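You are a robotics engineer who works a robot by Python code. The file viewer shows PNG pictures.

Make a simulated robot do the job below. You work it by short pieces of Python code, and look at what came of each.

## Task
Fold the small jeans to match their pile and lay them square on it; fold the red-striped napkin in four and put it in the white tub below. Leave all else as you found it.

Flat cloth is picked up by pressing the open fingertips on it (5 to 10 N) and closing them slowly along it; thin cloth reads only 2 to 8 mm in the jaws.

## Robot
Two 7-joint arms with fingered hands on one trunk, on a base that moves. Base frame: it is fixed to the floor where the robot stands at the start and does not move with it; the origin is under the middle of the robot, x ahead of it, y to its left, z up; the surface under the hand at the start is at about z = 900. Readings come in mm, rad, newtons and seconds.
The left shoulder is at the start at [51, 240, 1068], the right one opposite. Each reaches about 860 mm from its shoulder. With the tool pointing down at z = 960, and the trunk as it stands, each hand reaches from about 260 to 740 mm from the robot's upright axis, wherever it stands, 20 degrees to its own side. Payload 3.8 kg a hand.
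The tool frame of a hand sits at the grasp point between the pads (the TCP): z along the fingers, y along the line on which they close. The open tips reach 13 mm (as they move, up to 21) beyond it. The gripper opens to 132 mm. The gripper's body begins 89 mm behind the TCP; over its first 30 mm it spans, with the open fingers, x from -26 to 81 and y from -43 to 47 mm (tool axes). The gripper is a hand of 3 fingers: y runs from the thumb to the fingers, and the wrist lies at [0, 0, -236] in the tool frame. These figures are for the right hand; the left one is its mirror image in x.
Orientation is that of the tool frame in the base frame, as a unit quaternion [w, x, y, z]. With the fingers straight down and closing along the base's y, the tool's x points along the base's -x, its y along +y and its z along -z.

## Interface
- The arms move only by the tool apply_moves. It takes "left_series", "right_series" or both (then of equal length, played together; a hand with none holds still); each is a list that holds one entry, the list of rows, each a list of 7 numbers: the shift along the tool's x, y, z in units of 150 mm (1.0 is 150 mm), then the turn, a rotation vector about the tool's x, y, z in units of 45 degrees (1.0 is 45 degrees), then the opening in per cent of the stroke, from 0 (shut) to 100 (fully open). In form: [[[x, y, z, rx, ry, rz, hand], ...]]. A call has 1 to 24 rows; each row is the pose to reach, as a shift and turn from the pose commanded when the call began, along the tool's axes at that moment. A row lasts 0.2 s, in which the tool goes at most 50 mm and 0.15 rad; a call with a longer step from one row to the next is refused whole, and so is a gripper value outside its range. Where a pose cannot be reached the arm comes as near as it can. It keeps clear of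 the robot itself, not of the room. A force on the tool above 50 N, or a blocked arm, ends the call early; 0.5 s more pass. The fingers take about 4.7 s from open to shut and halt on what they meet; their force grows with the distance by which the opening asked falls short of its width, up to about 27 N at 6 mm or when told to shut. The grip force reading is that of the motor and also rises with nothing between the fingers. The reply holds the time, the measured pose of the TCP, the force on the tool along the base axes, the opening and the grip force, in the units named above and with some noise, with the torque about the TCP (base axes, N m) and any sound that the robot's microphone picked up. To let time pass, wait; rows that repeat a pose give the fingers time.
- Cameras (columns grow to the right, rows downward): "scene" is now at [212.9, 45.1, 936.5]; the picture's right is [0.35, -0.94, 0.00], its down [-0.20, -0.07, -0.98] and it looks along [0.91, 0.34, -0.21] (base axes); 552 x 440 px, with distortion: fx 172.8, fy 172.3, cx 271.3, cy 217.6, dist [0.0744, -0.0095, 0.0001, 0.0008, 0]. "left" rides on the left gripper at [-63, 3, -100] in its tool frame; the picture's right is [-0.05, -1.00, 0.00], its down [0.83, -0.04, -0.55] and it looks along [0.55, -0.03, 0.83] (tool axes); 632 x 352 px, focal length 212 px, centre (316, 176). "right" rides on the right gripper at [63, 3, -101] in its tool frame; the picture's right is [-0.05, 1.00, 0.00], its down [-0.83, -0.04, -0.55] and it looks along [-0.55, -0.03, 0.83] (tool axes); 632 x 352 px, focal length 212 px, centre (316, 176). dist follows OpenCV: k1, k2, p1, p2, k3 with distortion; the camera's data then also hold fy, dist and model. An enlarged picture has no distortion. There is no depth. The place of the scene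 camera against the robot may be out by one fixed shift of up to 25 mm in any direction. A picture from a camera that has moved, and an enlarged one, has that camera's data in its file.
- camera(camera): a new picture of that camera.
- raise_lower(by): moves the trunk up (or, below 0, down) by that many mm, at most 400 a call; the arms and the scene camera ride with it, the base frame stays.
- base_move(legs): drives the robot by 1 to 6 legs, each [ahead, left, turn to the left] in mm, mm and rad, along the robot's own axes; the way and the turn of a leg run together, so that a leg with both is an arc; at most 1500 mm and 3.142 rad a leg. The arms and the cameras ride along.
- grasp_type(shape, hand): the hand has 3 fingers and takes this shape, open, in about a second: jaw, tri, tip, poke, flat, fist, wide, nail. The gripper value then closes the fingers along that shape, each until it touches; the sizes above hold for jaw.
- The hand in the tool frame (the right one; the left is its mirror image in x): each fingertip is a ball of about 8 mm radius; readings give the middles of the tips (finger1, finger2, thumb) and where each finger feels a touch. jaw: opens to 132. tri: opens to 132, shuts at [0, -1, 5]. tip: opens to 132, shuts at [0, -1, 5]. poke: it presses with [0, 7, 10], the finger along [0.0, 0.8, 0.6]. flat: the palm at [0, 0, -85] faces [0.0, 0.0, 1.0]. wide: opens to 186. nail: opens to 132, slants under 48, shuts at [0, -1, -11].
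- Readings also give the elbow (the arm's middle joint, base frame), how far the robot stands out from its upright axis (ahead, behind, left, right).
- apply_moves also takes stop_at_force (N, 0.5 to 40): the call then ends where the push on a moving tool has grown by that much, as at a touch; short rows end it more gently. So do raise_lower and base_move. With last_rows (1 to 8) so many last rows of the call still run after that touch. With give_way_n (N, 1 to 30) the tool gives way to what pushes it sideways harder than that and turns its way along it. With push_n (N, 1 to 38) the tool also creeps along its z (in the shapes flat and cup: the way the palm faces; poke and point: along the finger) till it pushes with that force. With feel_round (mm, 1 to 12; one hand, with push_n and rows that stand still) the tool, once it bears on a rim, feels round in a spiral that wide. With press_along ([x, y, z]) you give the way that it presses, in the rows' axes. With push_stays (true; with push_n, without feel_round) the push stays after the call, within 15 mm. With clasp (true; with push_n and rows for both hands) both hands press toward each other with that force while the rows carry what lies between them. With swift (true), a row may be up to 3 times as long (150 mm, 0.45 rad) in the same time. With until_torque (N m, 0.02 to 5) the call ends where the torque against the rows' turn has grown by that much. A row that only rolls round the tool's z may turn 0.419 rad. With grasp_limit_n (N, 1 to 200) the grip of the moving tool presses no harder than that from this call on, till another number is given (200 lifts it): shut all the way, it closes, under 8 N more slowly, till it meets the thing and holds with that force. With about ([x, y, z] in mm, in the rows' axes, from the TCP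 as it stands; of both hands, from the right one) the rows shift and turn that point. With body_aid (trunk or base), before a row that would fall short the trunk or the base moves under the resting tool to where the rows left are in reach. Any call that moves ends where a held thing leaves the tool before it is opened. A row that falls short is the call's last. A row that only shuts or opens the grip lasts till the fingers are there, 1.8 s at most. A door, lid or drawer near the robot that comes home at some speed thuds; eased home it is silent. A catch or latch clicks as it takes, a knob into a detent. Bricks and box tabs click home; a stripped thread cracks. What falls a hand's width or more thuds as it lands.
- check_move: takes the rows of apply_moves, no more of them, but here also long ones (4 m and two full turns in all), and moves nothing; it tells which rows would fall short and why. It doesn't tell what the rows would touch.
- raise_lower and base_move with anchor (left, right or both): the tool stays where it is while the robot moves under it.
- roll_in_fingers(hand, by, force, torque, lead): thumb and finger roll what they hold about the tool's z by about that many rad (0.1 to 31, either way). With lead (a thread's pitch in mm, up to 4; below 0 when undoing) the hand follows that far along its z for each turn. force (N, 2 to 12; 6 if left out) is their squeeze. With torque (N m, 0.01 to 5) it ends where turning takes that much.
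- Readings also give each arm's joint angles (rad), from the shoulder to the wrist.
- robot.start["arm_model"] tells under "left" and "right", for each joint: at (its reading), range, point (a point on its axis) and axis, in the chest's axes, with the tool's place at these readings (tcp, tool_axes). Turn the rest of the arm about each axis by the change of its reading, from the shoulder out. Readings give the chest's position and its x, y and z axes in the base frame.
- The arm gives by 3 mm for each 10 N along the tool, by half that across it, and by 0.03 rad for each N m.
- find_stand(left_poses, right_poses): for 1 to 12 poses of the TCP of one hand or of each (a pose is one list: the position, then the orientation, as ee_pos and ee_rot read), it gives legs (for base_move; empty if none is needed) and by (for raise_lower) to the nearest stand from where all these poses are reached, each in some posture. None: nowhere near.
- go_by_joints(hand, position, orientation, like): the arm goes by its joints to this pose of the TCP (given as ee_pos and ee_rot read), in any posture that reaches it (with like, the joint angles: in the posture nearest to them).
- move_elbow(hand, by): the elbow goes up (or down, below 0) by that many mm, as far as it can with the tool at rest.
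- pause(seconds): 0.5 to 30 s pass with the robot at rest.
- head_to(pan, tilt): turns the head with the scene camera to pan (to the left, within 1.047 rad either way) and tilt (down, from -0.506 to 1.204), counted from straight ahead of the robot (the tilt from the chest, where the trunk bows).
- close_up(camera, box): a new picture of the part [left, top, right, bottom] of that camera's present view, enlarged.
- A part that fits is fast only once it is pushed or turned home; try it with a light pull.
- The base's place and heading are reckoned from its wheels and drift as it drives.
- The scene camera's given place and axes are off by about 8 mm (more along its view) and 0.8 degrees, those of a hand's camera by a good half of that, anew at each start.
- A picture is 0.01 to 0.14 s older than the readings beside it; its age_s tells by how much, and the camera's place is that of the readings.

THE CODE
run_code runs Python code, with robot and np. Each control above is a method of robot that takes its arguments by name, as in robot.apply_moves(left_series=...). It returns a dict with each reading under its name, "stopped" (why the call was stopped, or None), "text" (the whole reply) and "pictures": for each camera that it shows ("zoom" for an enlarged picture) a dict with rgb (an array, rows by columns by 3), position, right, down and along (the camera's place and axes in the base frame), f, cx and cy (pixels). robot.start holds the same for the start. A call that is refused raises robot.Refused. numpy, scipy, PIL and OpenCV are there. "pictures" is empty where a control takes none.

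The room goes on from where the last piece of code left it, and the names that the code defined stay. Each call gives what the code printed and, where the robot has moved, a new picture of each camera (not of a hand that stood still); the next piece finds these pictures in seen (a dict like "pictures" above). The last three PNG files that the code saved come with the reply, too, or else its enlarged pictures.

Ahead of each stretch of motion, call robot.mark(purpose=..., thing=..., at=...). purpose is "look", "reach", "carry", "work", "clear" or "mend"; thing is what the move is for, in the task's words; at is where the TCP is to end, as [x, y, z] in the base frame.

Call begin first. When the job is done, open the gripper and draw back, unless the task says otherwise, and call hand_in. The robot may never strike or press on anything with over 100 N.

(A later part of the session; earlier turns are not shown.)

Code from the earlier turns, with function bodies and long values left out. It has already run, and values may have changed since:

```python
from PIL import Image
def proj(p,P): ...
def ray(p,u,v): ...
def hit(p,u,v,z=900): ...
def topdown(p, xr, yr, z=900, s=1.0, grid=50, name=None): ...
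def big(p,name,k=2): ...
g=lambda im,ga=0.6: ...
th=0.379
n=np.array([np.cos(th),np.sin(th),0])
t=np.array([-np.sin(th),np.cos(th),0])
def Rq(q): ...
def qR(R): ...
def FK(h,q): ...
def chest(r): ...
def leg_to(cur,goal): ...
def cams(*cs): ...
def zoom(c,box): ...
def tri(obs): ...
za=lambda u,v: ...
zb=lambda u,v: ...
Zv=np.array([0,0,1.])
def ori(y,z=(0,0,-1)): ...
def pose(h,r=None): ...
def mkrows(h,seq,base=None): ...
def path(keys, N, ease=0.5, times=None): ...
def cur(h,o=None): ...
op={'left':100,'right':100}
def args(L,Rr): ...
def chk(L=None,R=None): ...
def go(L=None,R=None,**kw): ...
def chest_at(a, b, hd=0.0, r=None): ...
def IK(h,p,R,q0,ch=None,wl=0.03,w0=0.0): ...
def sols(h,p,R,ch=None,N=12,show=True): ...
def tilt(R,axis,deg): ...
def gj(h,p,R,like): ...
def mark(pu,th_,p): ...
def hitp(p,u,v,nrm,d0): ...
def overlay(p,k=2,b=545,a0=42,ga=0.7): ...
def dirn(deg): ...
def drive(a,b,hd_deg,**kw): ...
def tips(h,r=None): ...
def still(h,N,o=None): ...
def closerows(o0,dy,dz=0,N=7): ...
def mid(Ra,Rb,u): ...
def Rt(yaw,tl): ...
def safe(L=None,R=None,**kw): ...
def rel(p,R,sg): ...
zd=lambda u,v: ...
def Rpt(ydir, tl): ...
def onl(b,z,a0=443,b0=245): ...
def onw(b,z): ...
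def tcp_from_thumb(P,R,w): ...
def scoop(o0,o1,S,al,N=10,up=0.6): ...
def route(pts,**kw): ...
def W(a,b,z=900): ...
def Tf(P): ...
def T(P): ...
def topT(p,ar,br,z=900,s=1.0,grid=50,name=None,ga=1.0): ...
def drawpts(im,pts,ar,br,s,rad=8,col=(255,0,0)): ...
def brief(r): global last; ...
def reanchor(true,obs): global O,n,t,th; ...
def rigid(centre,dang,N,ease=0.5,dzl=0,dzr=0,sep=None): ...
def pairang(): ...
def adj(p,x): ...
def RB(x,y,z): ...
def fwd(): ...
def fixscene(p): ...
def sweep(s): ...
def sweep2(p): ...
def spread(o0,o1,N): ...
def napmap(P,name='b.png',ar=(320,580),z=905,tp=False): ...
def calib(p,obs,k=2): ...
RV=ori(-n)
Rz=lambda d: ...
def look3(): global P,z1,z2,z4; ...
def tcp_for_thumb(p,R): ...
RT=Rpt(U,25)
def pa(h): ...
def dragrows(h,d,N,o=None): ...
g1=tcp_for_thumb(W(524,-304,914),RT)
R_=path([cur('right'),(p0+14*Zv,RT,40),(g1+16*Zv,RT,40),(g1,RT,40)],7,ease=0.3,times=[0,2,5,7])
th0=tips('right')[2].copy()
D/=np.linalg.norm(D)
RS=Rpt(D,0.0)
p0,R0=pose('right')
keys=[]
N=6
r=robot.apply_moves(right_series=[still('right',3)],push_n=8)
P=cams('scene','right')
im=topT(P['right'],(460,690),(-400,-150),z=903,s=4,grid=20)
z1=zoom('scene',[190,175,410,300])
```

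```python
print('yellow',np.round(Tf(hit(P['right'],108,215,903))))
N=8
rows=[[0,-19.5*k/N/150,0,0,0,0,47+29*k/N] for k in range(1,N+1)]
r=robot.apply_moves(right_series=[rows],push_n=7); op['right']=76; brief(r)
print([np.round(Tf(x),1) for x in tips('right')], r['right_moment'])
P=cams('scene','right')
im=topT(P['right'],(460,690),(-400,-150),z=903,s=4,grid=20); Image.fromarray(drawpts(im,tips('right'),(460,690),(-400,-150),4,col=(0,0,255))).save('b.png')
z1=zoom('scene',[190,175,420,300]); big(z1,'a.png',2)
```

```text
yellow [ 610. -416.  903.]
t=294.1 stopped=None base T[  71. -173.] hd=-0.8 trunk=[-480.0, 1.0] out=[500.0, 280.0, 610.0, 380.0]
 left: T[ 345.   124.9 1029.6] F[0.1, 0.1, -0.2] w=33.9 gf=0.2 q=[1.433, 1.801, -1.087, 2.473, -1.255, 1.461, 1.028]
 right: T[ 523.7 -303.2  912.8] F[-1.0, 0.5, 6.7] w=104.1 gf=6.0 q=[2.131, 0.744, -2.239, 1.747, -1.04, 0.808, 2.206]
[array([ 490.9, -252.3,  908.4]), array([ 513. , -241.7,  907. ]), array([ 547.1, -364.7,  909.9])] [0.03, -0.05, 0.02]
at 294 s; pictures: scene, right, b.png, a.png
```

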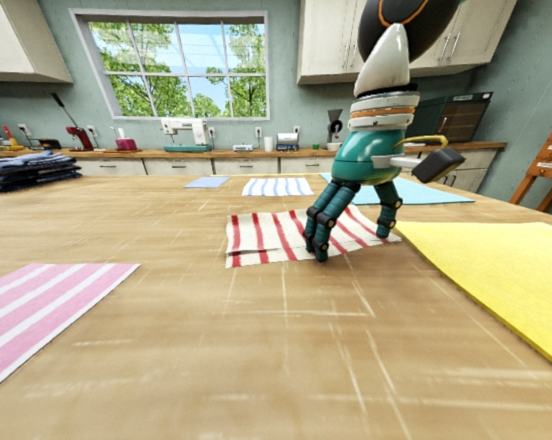

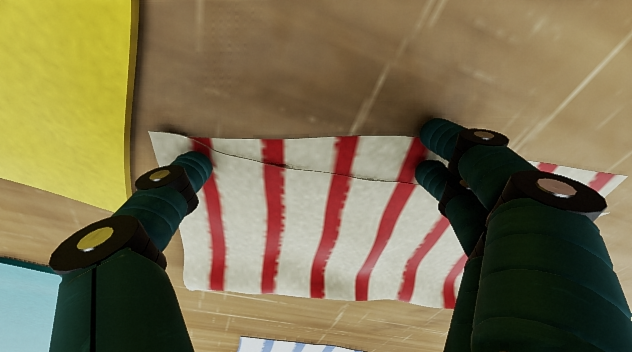

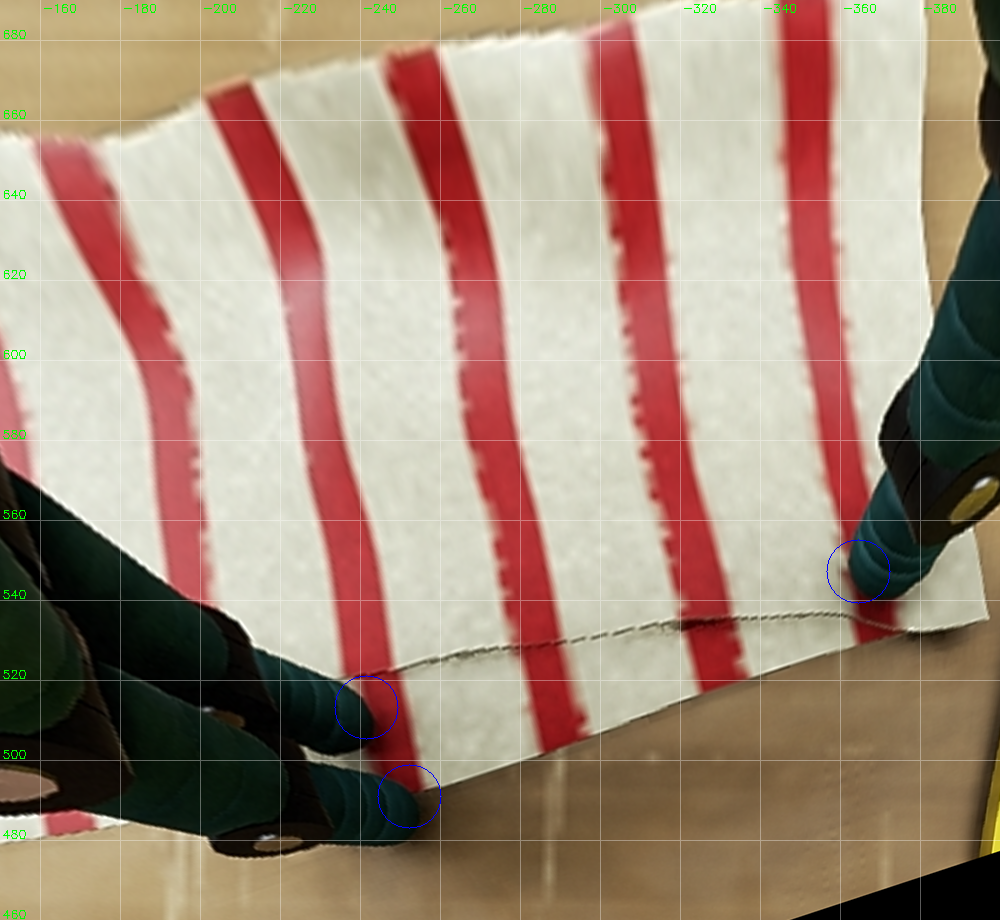

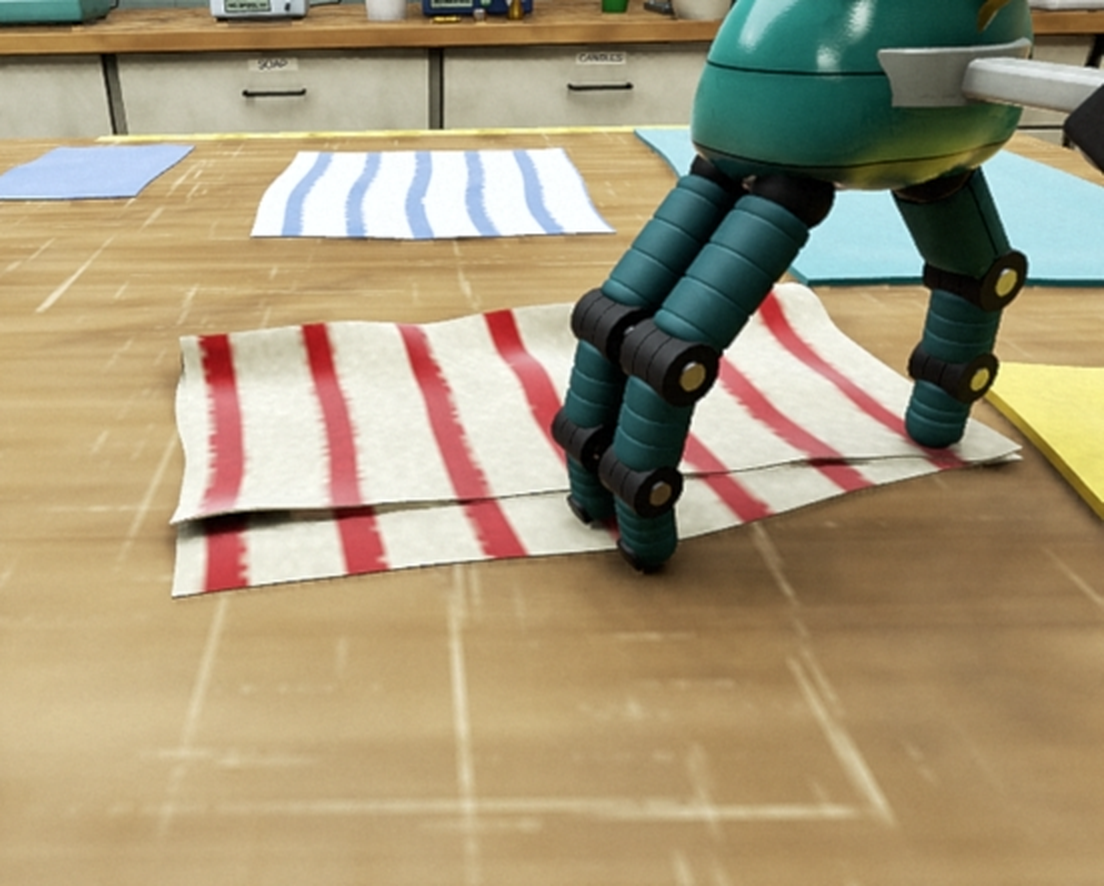

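```python
print(np.round(Tf(P['scene']['position'])), last['chest position'])
a=np.radians(11.5); U=-np.sin(a)*n+np.cos(a)*t; V=np.cos(a)*n+np.sin(a)*t
Pn=W(507.5,-250.5,0); Pf=W(632,-227,0)
RN=tilt(ori(U),U,-3); RF=tilt(ori(U),U,3)
print(np.round(RN[:,2]@V,3),np.round(RF[:,2]@V,3))   # near tool should point toward +V, far tool toward -V
dB=22*n-150*t
p0,R0=pose('right')
R_=path([cur('right'),(p0+25*Zv,R0,70),(Pn-dB+975*Zv,RN,28)],20,ease=0.4,times=[0,3,16])
L=path([cur('left'),(W(520,70,1030),mid(RV,RF,0.45),27),(Pf-dB+975*Zv,RF,28)],20,ease=0.5)
chk(L+[(Pf-dB+912*Zv,RF,28),(Pf-dB+1080*Zv,RF,28)],R_+[(Pn-dB+912*Zv,RN,28),(Pn-dB+1080*Zv,RN,28)])
```

```text
[ 306. -176. 1058.] [101.3, -132.7, 1182.2]
0.052 -0.052
every row is in reach
left fingertips at the last pose, as now bent (base frame): [[556.0, 217.0, 1073.0], [536.0, 202.0, 1075.0], [577.0, 169.0, 1075.0]]
right fingertips at the last pose, as now bent (base frame): [[413.0, 155.0, 1072.0], [431.0, 171.0, 1073.0], [497.0, 62.0, 1074.0]]
at 294 s; pictures: scene
```

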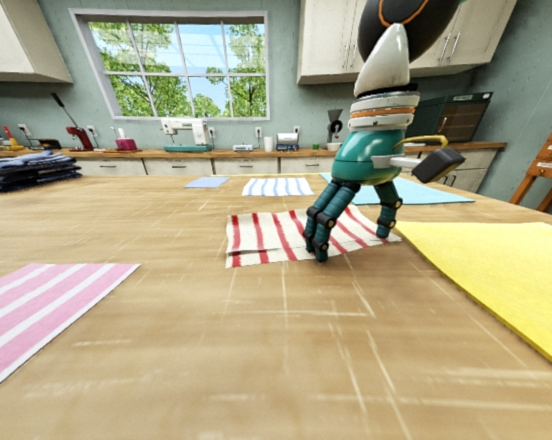

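```python
dB=18*n-150*t
p0,R0=pose('right')
R_=path([cur('right'),(p0+25*Zv,R0,70),(Pn-dB+968*Zv,RN,28)],17,ease=0.4,times=[0,3,16])
L=path([cur('left'),(W(520,70,1030),mid(RV,RF,0.45),27),(Pf-dB+968*Zv,RF,28)],17,ease=0.5)
mark('reach','red-striped napkin',Pn+915*Zv)
r=safe(L,R_)
if r:
    b=Tf(np.r_[last['robot x, y, heading'][:2],0])
    r=drive(b[0]+18,b[1]-150,np.degrees(last['robot x, y, heading'][2]-th))
def maps2(ar=(450,710),br=(-410,-70),z=904,s=2.6):
    global P
    P=cams()
    for h,nm in(('right','b.png'),('left','c.png')):
        im=topT(P[h],ar,br,z=z,s=s,grid=20)
        im=drawpts(im,np.vstack([tips('left'),tips('right')]),ar,br,s,col=(0,0,255)); Image.fromarray(im).save(nm)
maps2()
z1=zoom('scene',[90,150,370,320]); big(z1,'a.png',2)
```

```text
t=298.1 stopped=None base T[  71. -173.] hd=-0.8 trunk=[-480.0, 1.0] out=[630.0, 280.0, 380.0, 310.0]
 left: T[614.3 -77.1 966.6] F[-0.2, 0.1, -0.1] w=35.5 gf=0.1 q=[1.59, 0.658, -1.234, 1.22, -1.534, 1.618, -0.478]
 right: T[ 488.6 -101.3  965.8] F[0.2, -0.4, -0.2] w=37.4 gf=0.0 q=[2.293, 0.318, -2.058, 1.531, -0.852, 0.901, 2.611]
t=300.1 stopped=None base T[  96. -323.] hd=-0.3 trunk=[-480.0, 1.0] out=[630.0, 280.0, 380.0, 300.0]
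 left: T[ 633.2 -226.2  966.5] F[-0.1, 0.1, -0.2] w=35.5 gf=0.1 q=[1.59, 0.66, -1.234, 1.222, -1.532, 1.616, -0.475]
 right: T[ 507.4 -251.2  965.8] F[0.1, -0.1, -0.3] w=37.4 gf=0.0 q=[2.292, 0.318, -2.056, 1.531, -0.852, 0.899, 2.609]
at 300 s; pictures: scene, right, left, b.png, c.png, a.png
```

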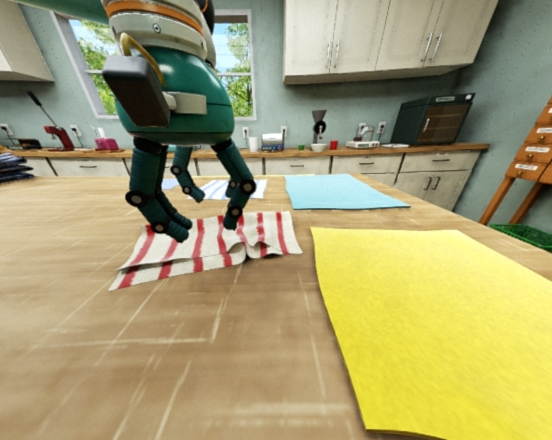

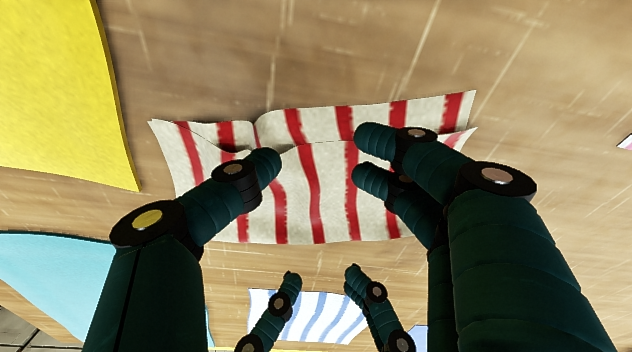

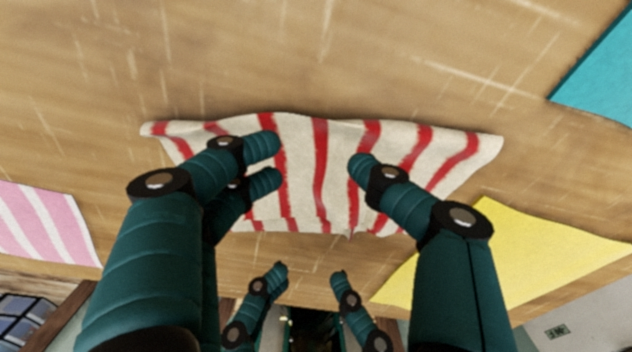

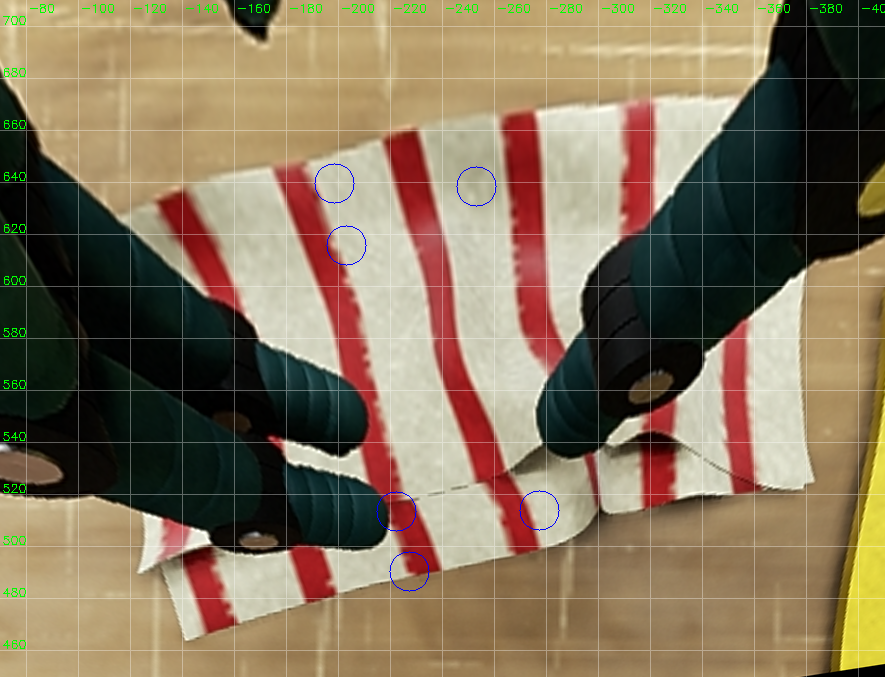

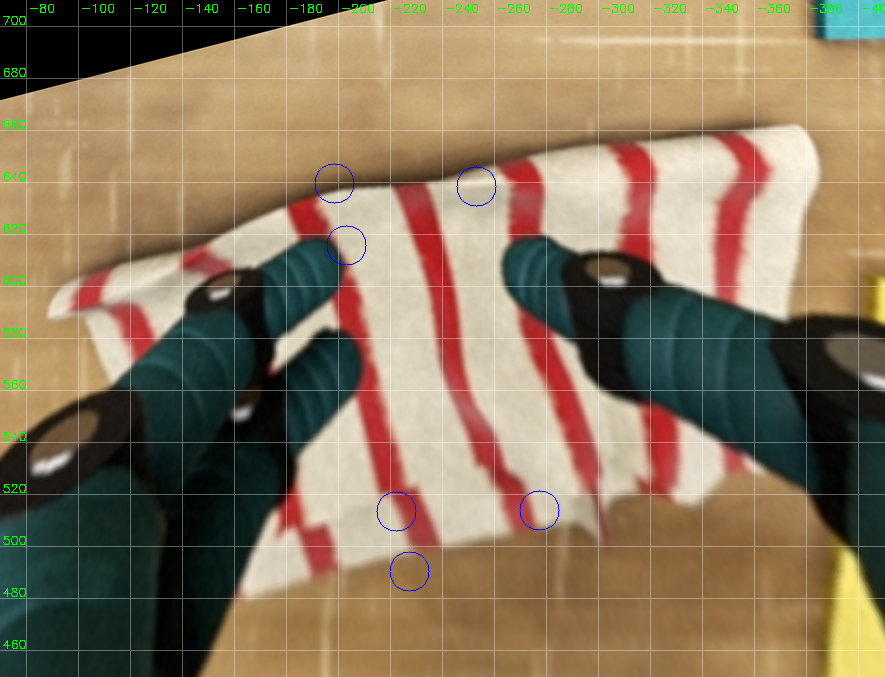

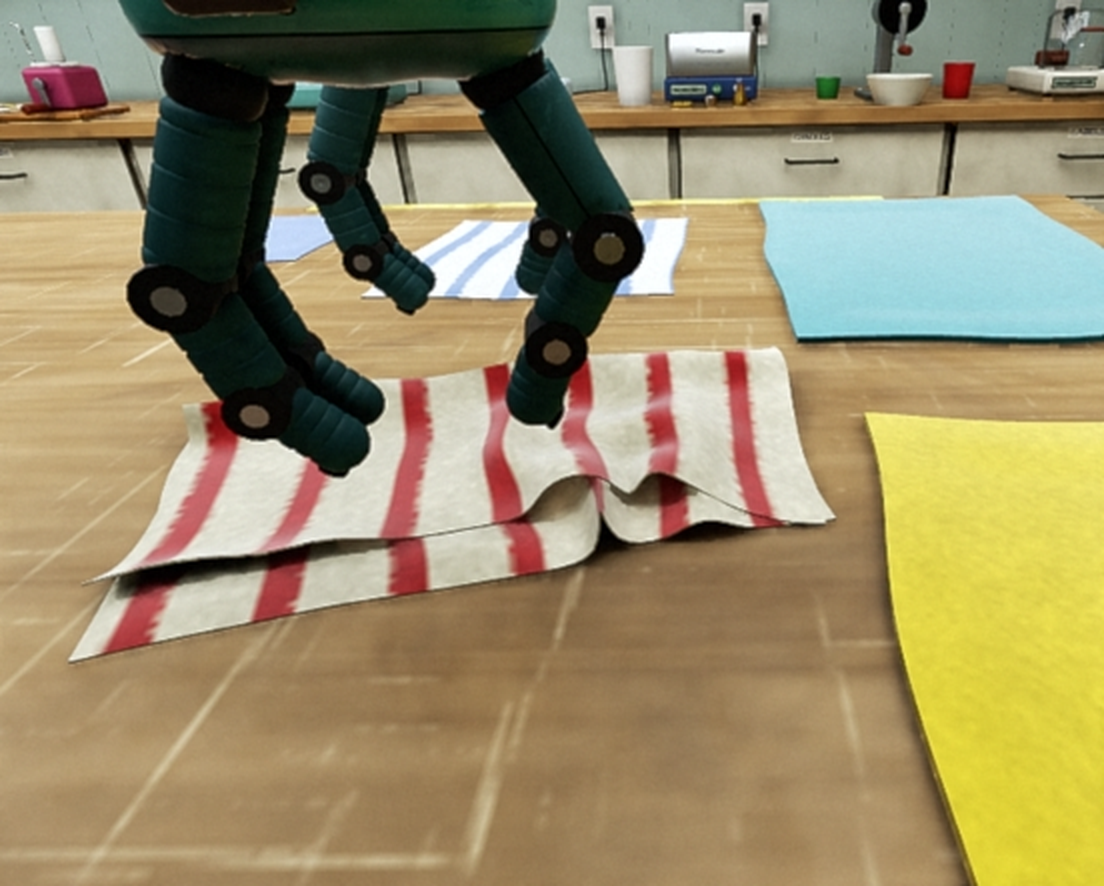

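```python
a=np.radians(14); U=-np.sin(a)*n+np.cos(a)*t; V=np.cos(a)*n+np.sin(a)*t
Pn=W(514,-270.5,0); Pf=W(626.5,-237,0)
RN=tilt(ori(U),U,-2.5); RF=tilt(ori(U),U,2.5)
R_=path([cur('right'),(Pn+942*Zv,RN,22),(Pn+919*Zv,RN,22)],7,ease=0.6)
L=path([cur('left'),(Pf+942*Zv,RF,26),(Pf+920*Zv,RF,26)],7,ease=0.6)
r=safe(L,R_)
r=robot.apply_moves(left_series=[still('left',4)],right_series=[still('right',4)],push_n=8); brief(r)
print([np.round(Tf(x),1) for x in tips('right')], r['right_moment'],[np.round(Tf(x),1) for x in tips('left')], r['left_moment'])
P=cams()
big(zoom('right',[200,70,440,230]),'b.png',2); big(zoom('left',[200,70,440,230]),'c.png',2)
z1=zoom('scene',[150,180,320,310]); big(z1,'a.png',2)
```

```text
t=302.0 stopped=None base T[  96. -324.] hd=-0.3 trunk=[-480.0, 1.0] out=[620.0, 280.0, 380.0, 310.0]
 left: T[ 626.4 -238.4  920.1] F[-0.2, 0.2, 0.1] w=33.1 gf=0.1 q=[1.527, 0.628, -1.265, 1.246, -1.583, 1.538, -0.4]
 right: T[ 513.8 -272.   919. ] F[0.1, -0.2, 0.0] w=28.5 gf=0.0 q=[2.211, 0.311, -2.112, 1.546, -0.915, 0.817, 2.573]
t=303.0 stopped=None base T[  96. -324.] hd=-0.3 trunk=[-480.0, 1.0] out=[620.0, 280.0, 380.0, 310.0]
 left: T[ 626.5 -239.1  916.2] F[-0.8, -0.3, 9.9] w=35.5 gf=0.1 q=[1.518, 0.627, -1.267, 1.244, -1.59, 1.525, -0.403]
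 right: T[ 515.  -271.   914.2] F[0.5, -0.8, 10.4] w=29.2 gf=0.0 q=[2.197, 0.3, -2.115, 1.532, -0.916, 0.812, 2.571]
[array([ 498.1, -252.7,  908.9]), array([ 520.8, -246.6,  909.2]), array([ 521.2, -294.3,  910.7])] [-0.07, 0.04, 0.01] [array([ 631.8, -211.5,  910.6]), array([ 610.2, -218.6,  911.9]), array([ 632.2, -264. ,  911.1])] [0.0, -0.13, -0.02]
at 303 s; pictures: scene, right, left, b.png, c.png, a.png
```

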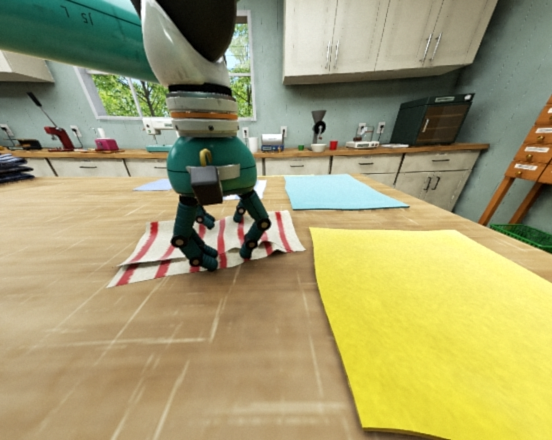

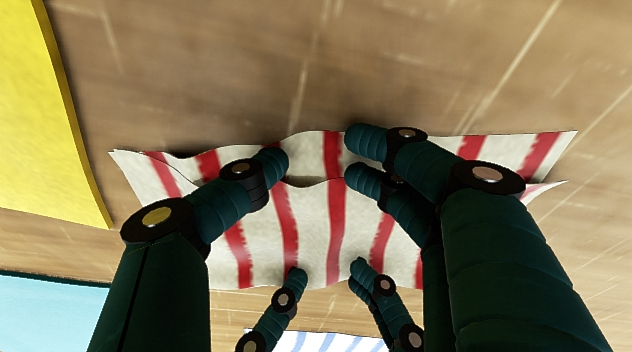

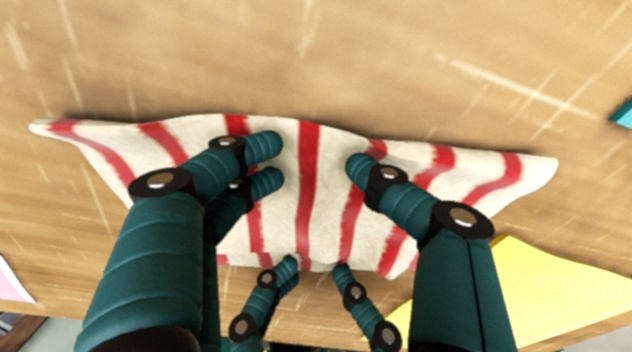

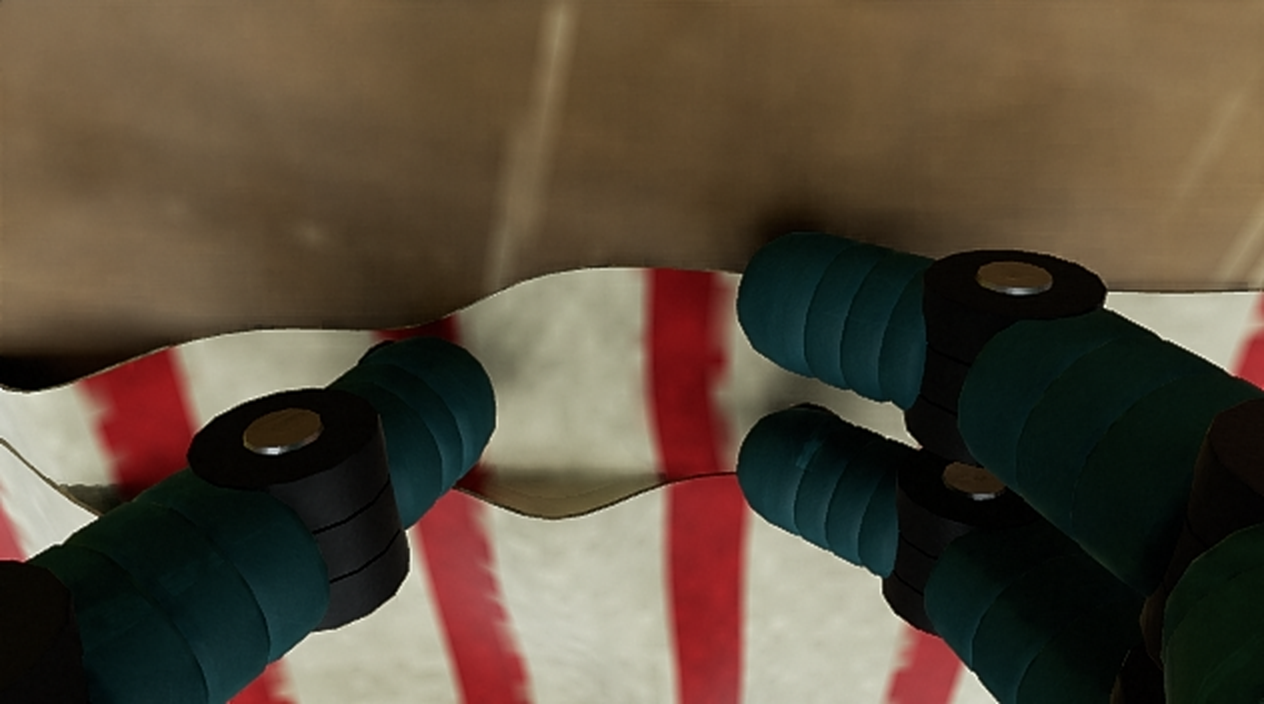

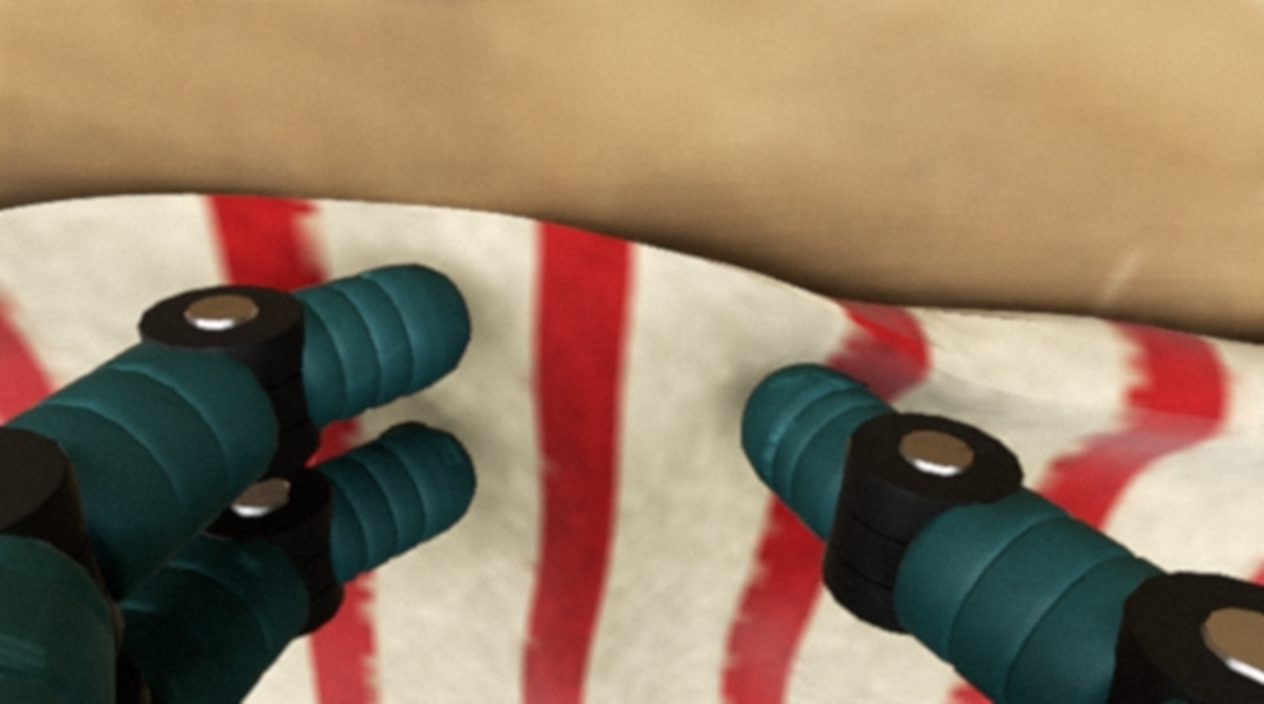

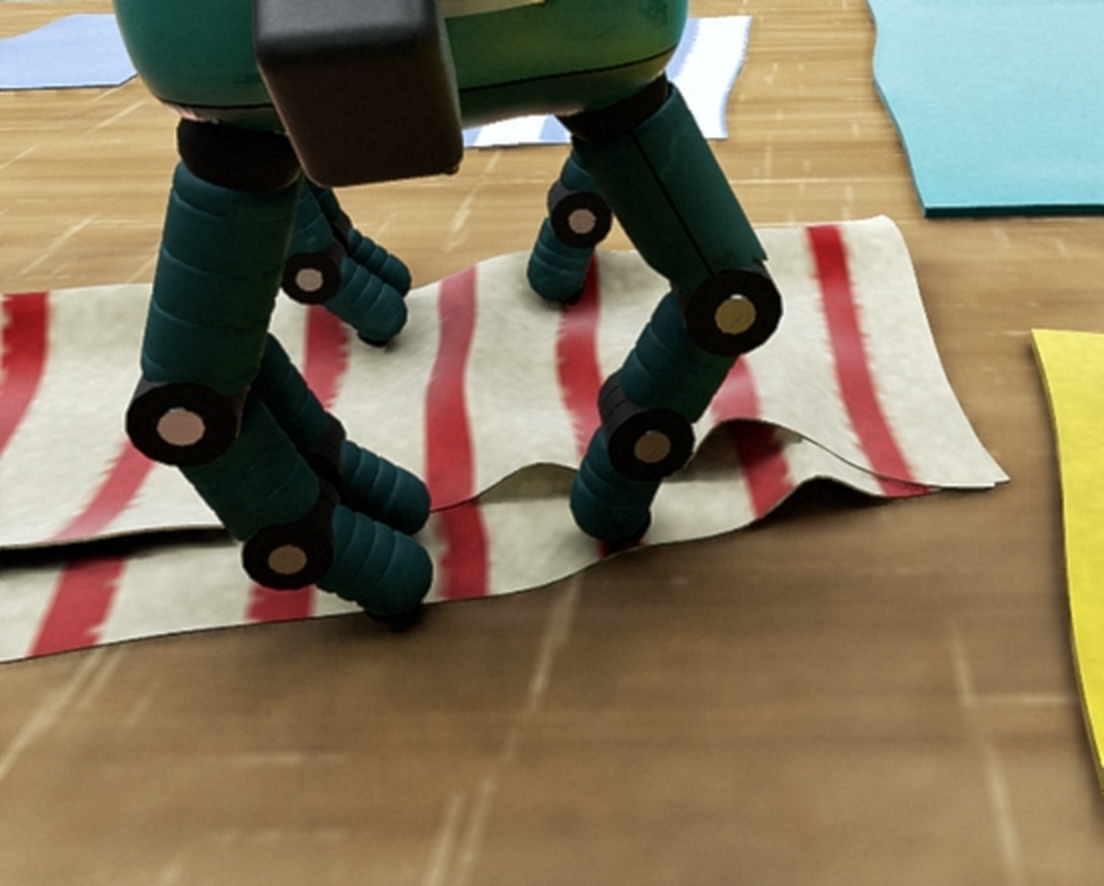

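```python
pr=pose('right')[0].copy(); pl=pose('left')[0].copy()
pr[2]=0; pl[2]=0
Pn=pr+6.5*U+6*V; Pf=pl+5*V
R_=[(pr+922*Zv,RN,22),(pr+923*Zv+2*U+2*V,RN,22),(Pn+922*Zv,RN,22),(Pn+917*Zv,RN,22)]
L=[(pl+924*Zv,RF,26),(pl+925*Zv+1.5*V,RF,26),(Pf+924*Zv,RF,26),(Pf+919*Zv,RF,26)]
r=safe(L,R_)
r=robot.apply_moves(left_series=[still('left',3)],right_series=[still('right',3)],push_n=8); brief(r)
print([np.round(Tf(x),1) for x in tips('right')], r['right_moment'],[np.round(Tf(x),1) for x in tips('left')], r['left_moment'])
P=cams()
big(zoom('right',[200,70,440,230]),'b.png',2); big(zoom('left',[200,70,440,230]),'c.png',2)
z1=zoom('scene',[150,180,320,310]); big(z1,'a.png',2)
```

```text
t=304.2 stopped=None base T[  96. -324.] hd=-0.3 trunk=[-480.0, 1.0] out=[630.0, 280.0, 370.0, 310.0]
 left: T[ 631.3 -237.7  916.7] F[0.2, 0.0, 2.4] w=33.5 gf=0.1 q=[1.522, 0.62, -1.265, 1.215, -1.583, 1.531, -0.417]
 right: T[ 518.4 -263.6  915.1] F[0.1, 0.4, 2.9] w=28.5 gf=0.0 q=[2.194, 0.283, -2.108, 1.499, -0.906, 0.829, 2.569]
t=305.0 stopped=None base T[  96. -324.] hd=-0.3 trunk=[-480.0, 1.0] out=[630.0, 280.0, 370.0, 310.0]
 left: T[ 631.7 -237.5  916.1] F[-0.8, 0.8, 8.9] w=34.7 gf=0.1 q=[1.522, 0.616, -1.267, 1.211, -1.585, 1.529, -0.417]
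 right: T[ 518.5 -262.9  914.6] F[0.7, 0.5, 9.4] w=28.9 gf=0.1 q=[2.19, 0.283, -2.107, 1.496, -0.906, 0.827, 2.567]
[array([ 502.4, -244. ,  909.1]), array([ 524.6, -238.6,  909.7]), array([ 524.5, -286.3,  911. ])] [0.02, 0.15, -0.01] [array([ 636.6, -209.9,  910.5]), array([ 615.1, -217.2,  911.8]), array([ 637.6, -262.4,  911.1])] [0.04, -0.09, 0.01]
at 305 s; pictures: scene, right, left, b.png, c.png, a.png
```

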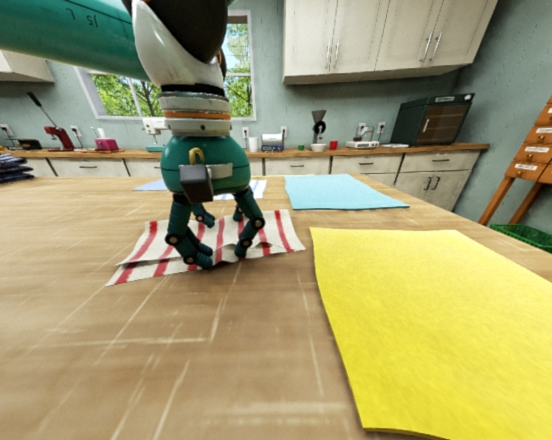

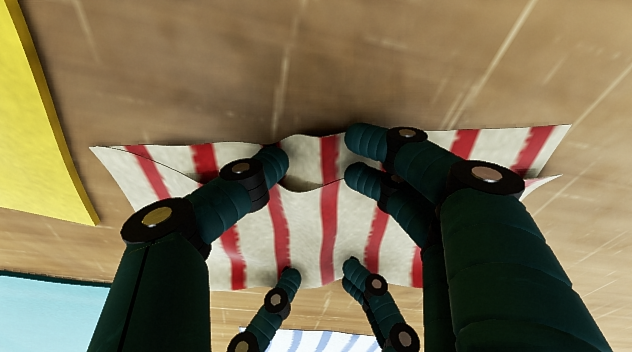

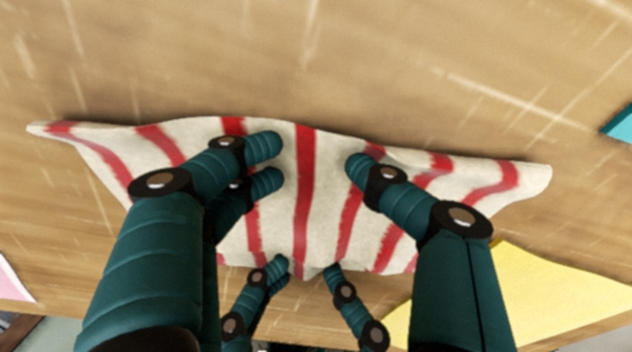

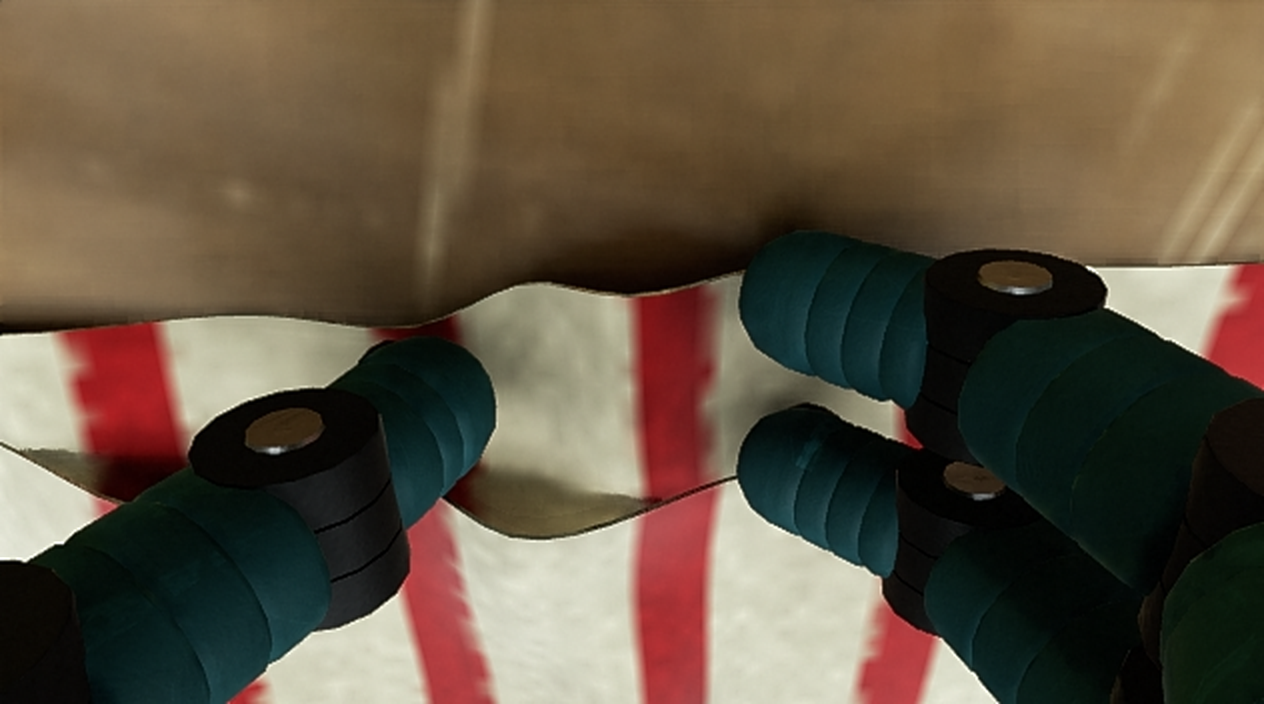

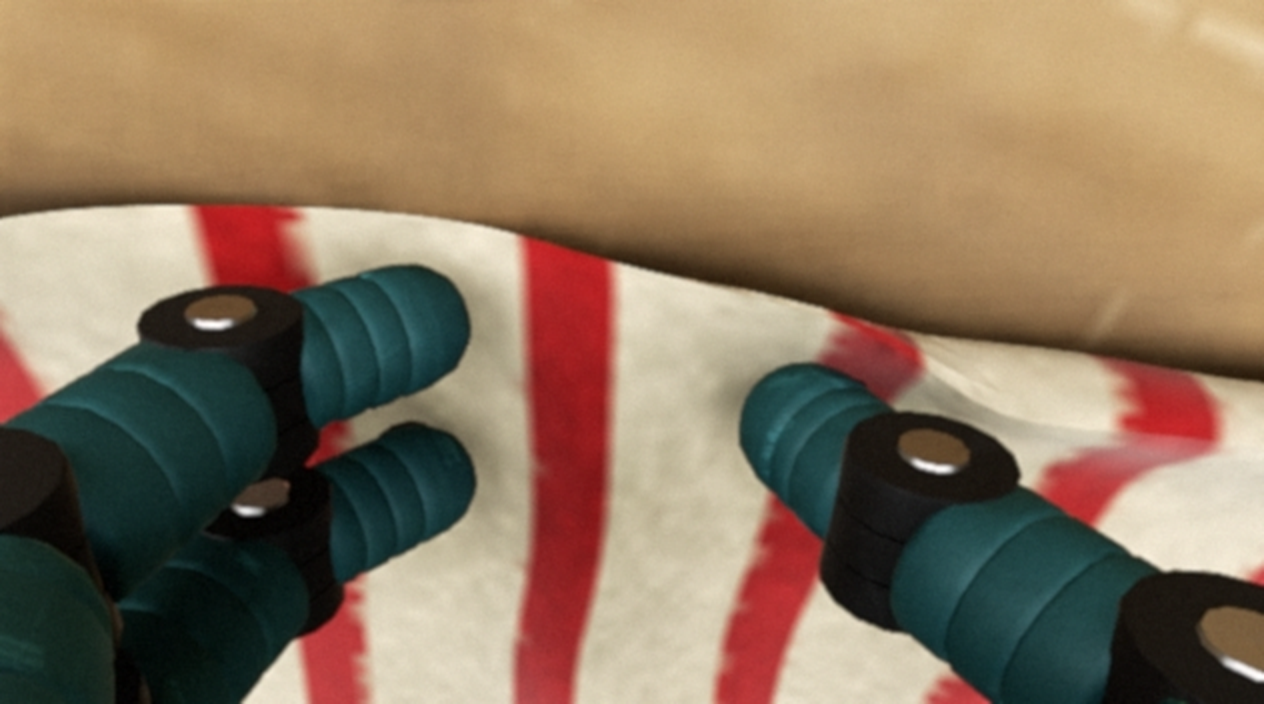

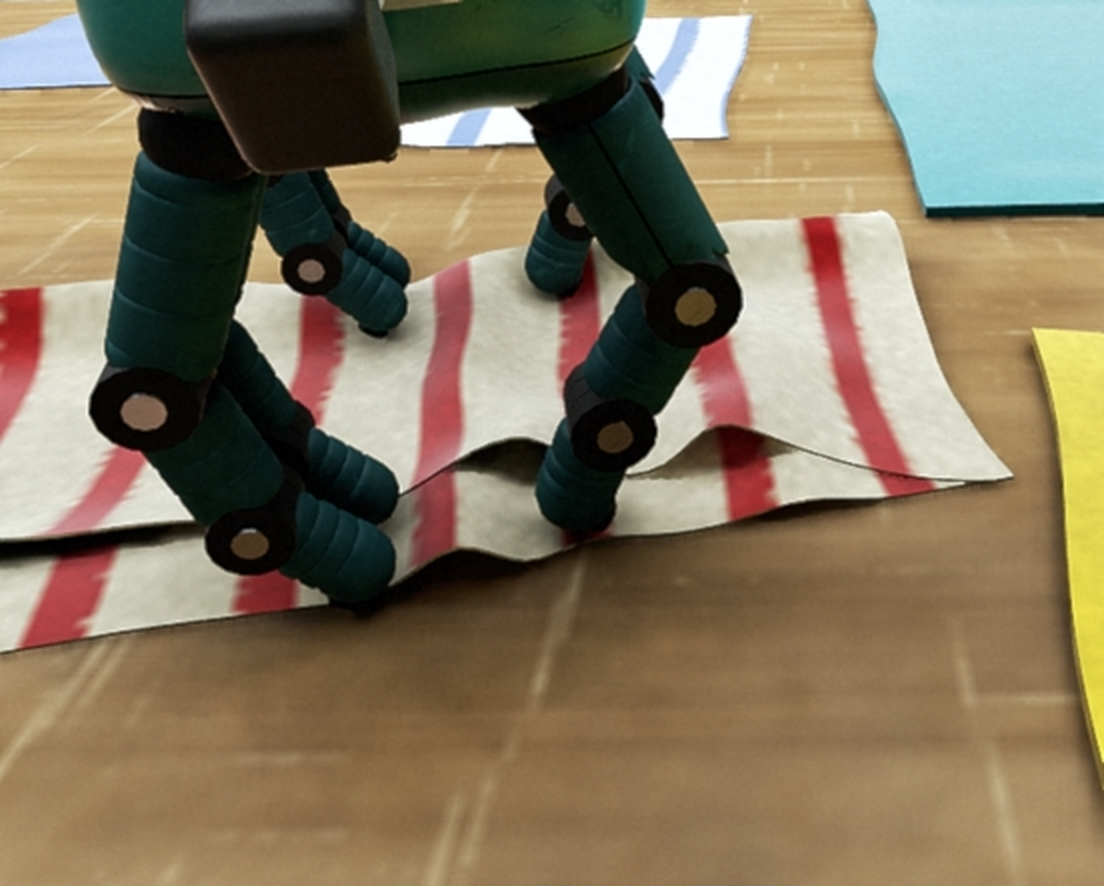

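```python
pr=pose('right')[0].copy(); pr[2]=0
Pn=pr+4*U+9*V
RN=tilt(ori(U),U,-4)
R_=[(pr+926*Zv,RN,22),(pr+936*Zv,RN,22),(pr+938*Zv+1*U+2*V,RN,22),(Pn+934*Zv,RN,22),(Pn+926*Zv,RN,22),(Pn+918*Zv,RN,22)]
r=safe(None,R_)
if r:
    r=robot.apply_moves(right_series=[still('right',3)],push_n=8); brief(r)
print([np.round(Tf(x),1) for x in tips('right')], r['right_moment'],[np.round(Tf(x),1) for x in tips('left')], r['left_moment'])
P=cams()
big(zoom('right',[200,70,440,230]),'b.png',2)
z1=zoom('scene',[150,180,320,310]); big(z1,'a.png',2)
```

```text
t=306.6 stopped=None base T[  96. -324.] hd=-0.3 trunk=[-480.0, 1.0] out=[630.0, 280.0, 380.0, 310.0]
 left: T[ 631.6 -237.2  916.4] F[-0.1, 0.7, 7.4] w=33.9 gf=0.0 q=[1.522, 0.621, -1.265, 1.22, -1.587, 1.527, -0.414]
 right: T[ 526.2 -257.1  915.5] F[0.3, 0.1, 2.4] w=28.5 gf=0.1 q=[2.199, 0.258, -2.112, 1.468, -0.915, 0.831, 2.567]
t=307.4 stopped=None base T[  96. -324.] hd=-0.3 trunk=[-480.0, 1.0] out=[630.0, 280.0, 370.0, 310.0]
 left: T[ 631.6 -237.4  916.3] F[-0.5, 0.7, 9.5] w=33.9 gf=0.1 q=[1.522, 0.618, -1.265, 1.215, -1.587, 1.527, -0.415]
 right: T[ 526.3 -257.1  914.6] F[-0.1, 0.9, 7.7] w=28.9 gf=0.0 q=[2.196, 0.262, -2.112, 1.471, -0.916, 0.82, 2.569]
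[array([ 510.1, -238.6,  909. ]), array([ 532.3, -232.7,  909.9]), array([ 532.6, -280.4,  911.2])] [0.12, 0.14, -0.02] [array([ 636.7, -209.8,  910.6]), array([ 615.1, -217.1,  912. ]), array([ 637.5, -262.3,  911.3])] [0.05, -0.09, 0.01]
at 307 s; pictures: scene, right, b.png, a.png
```

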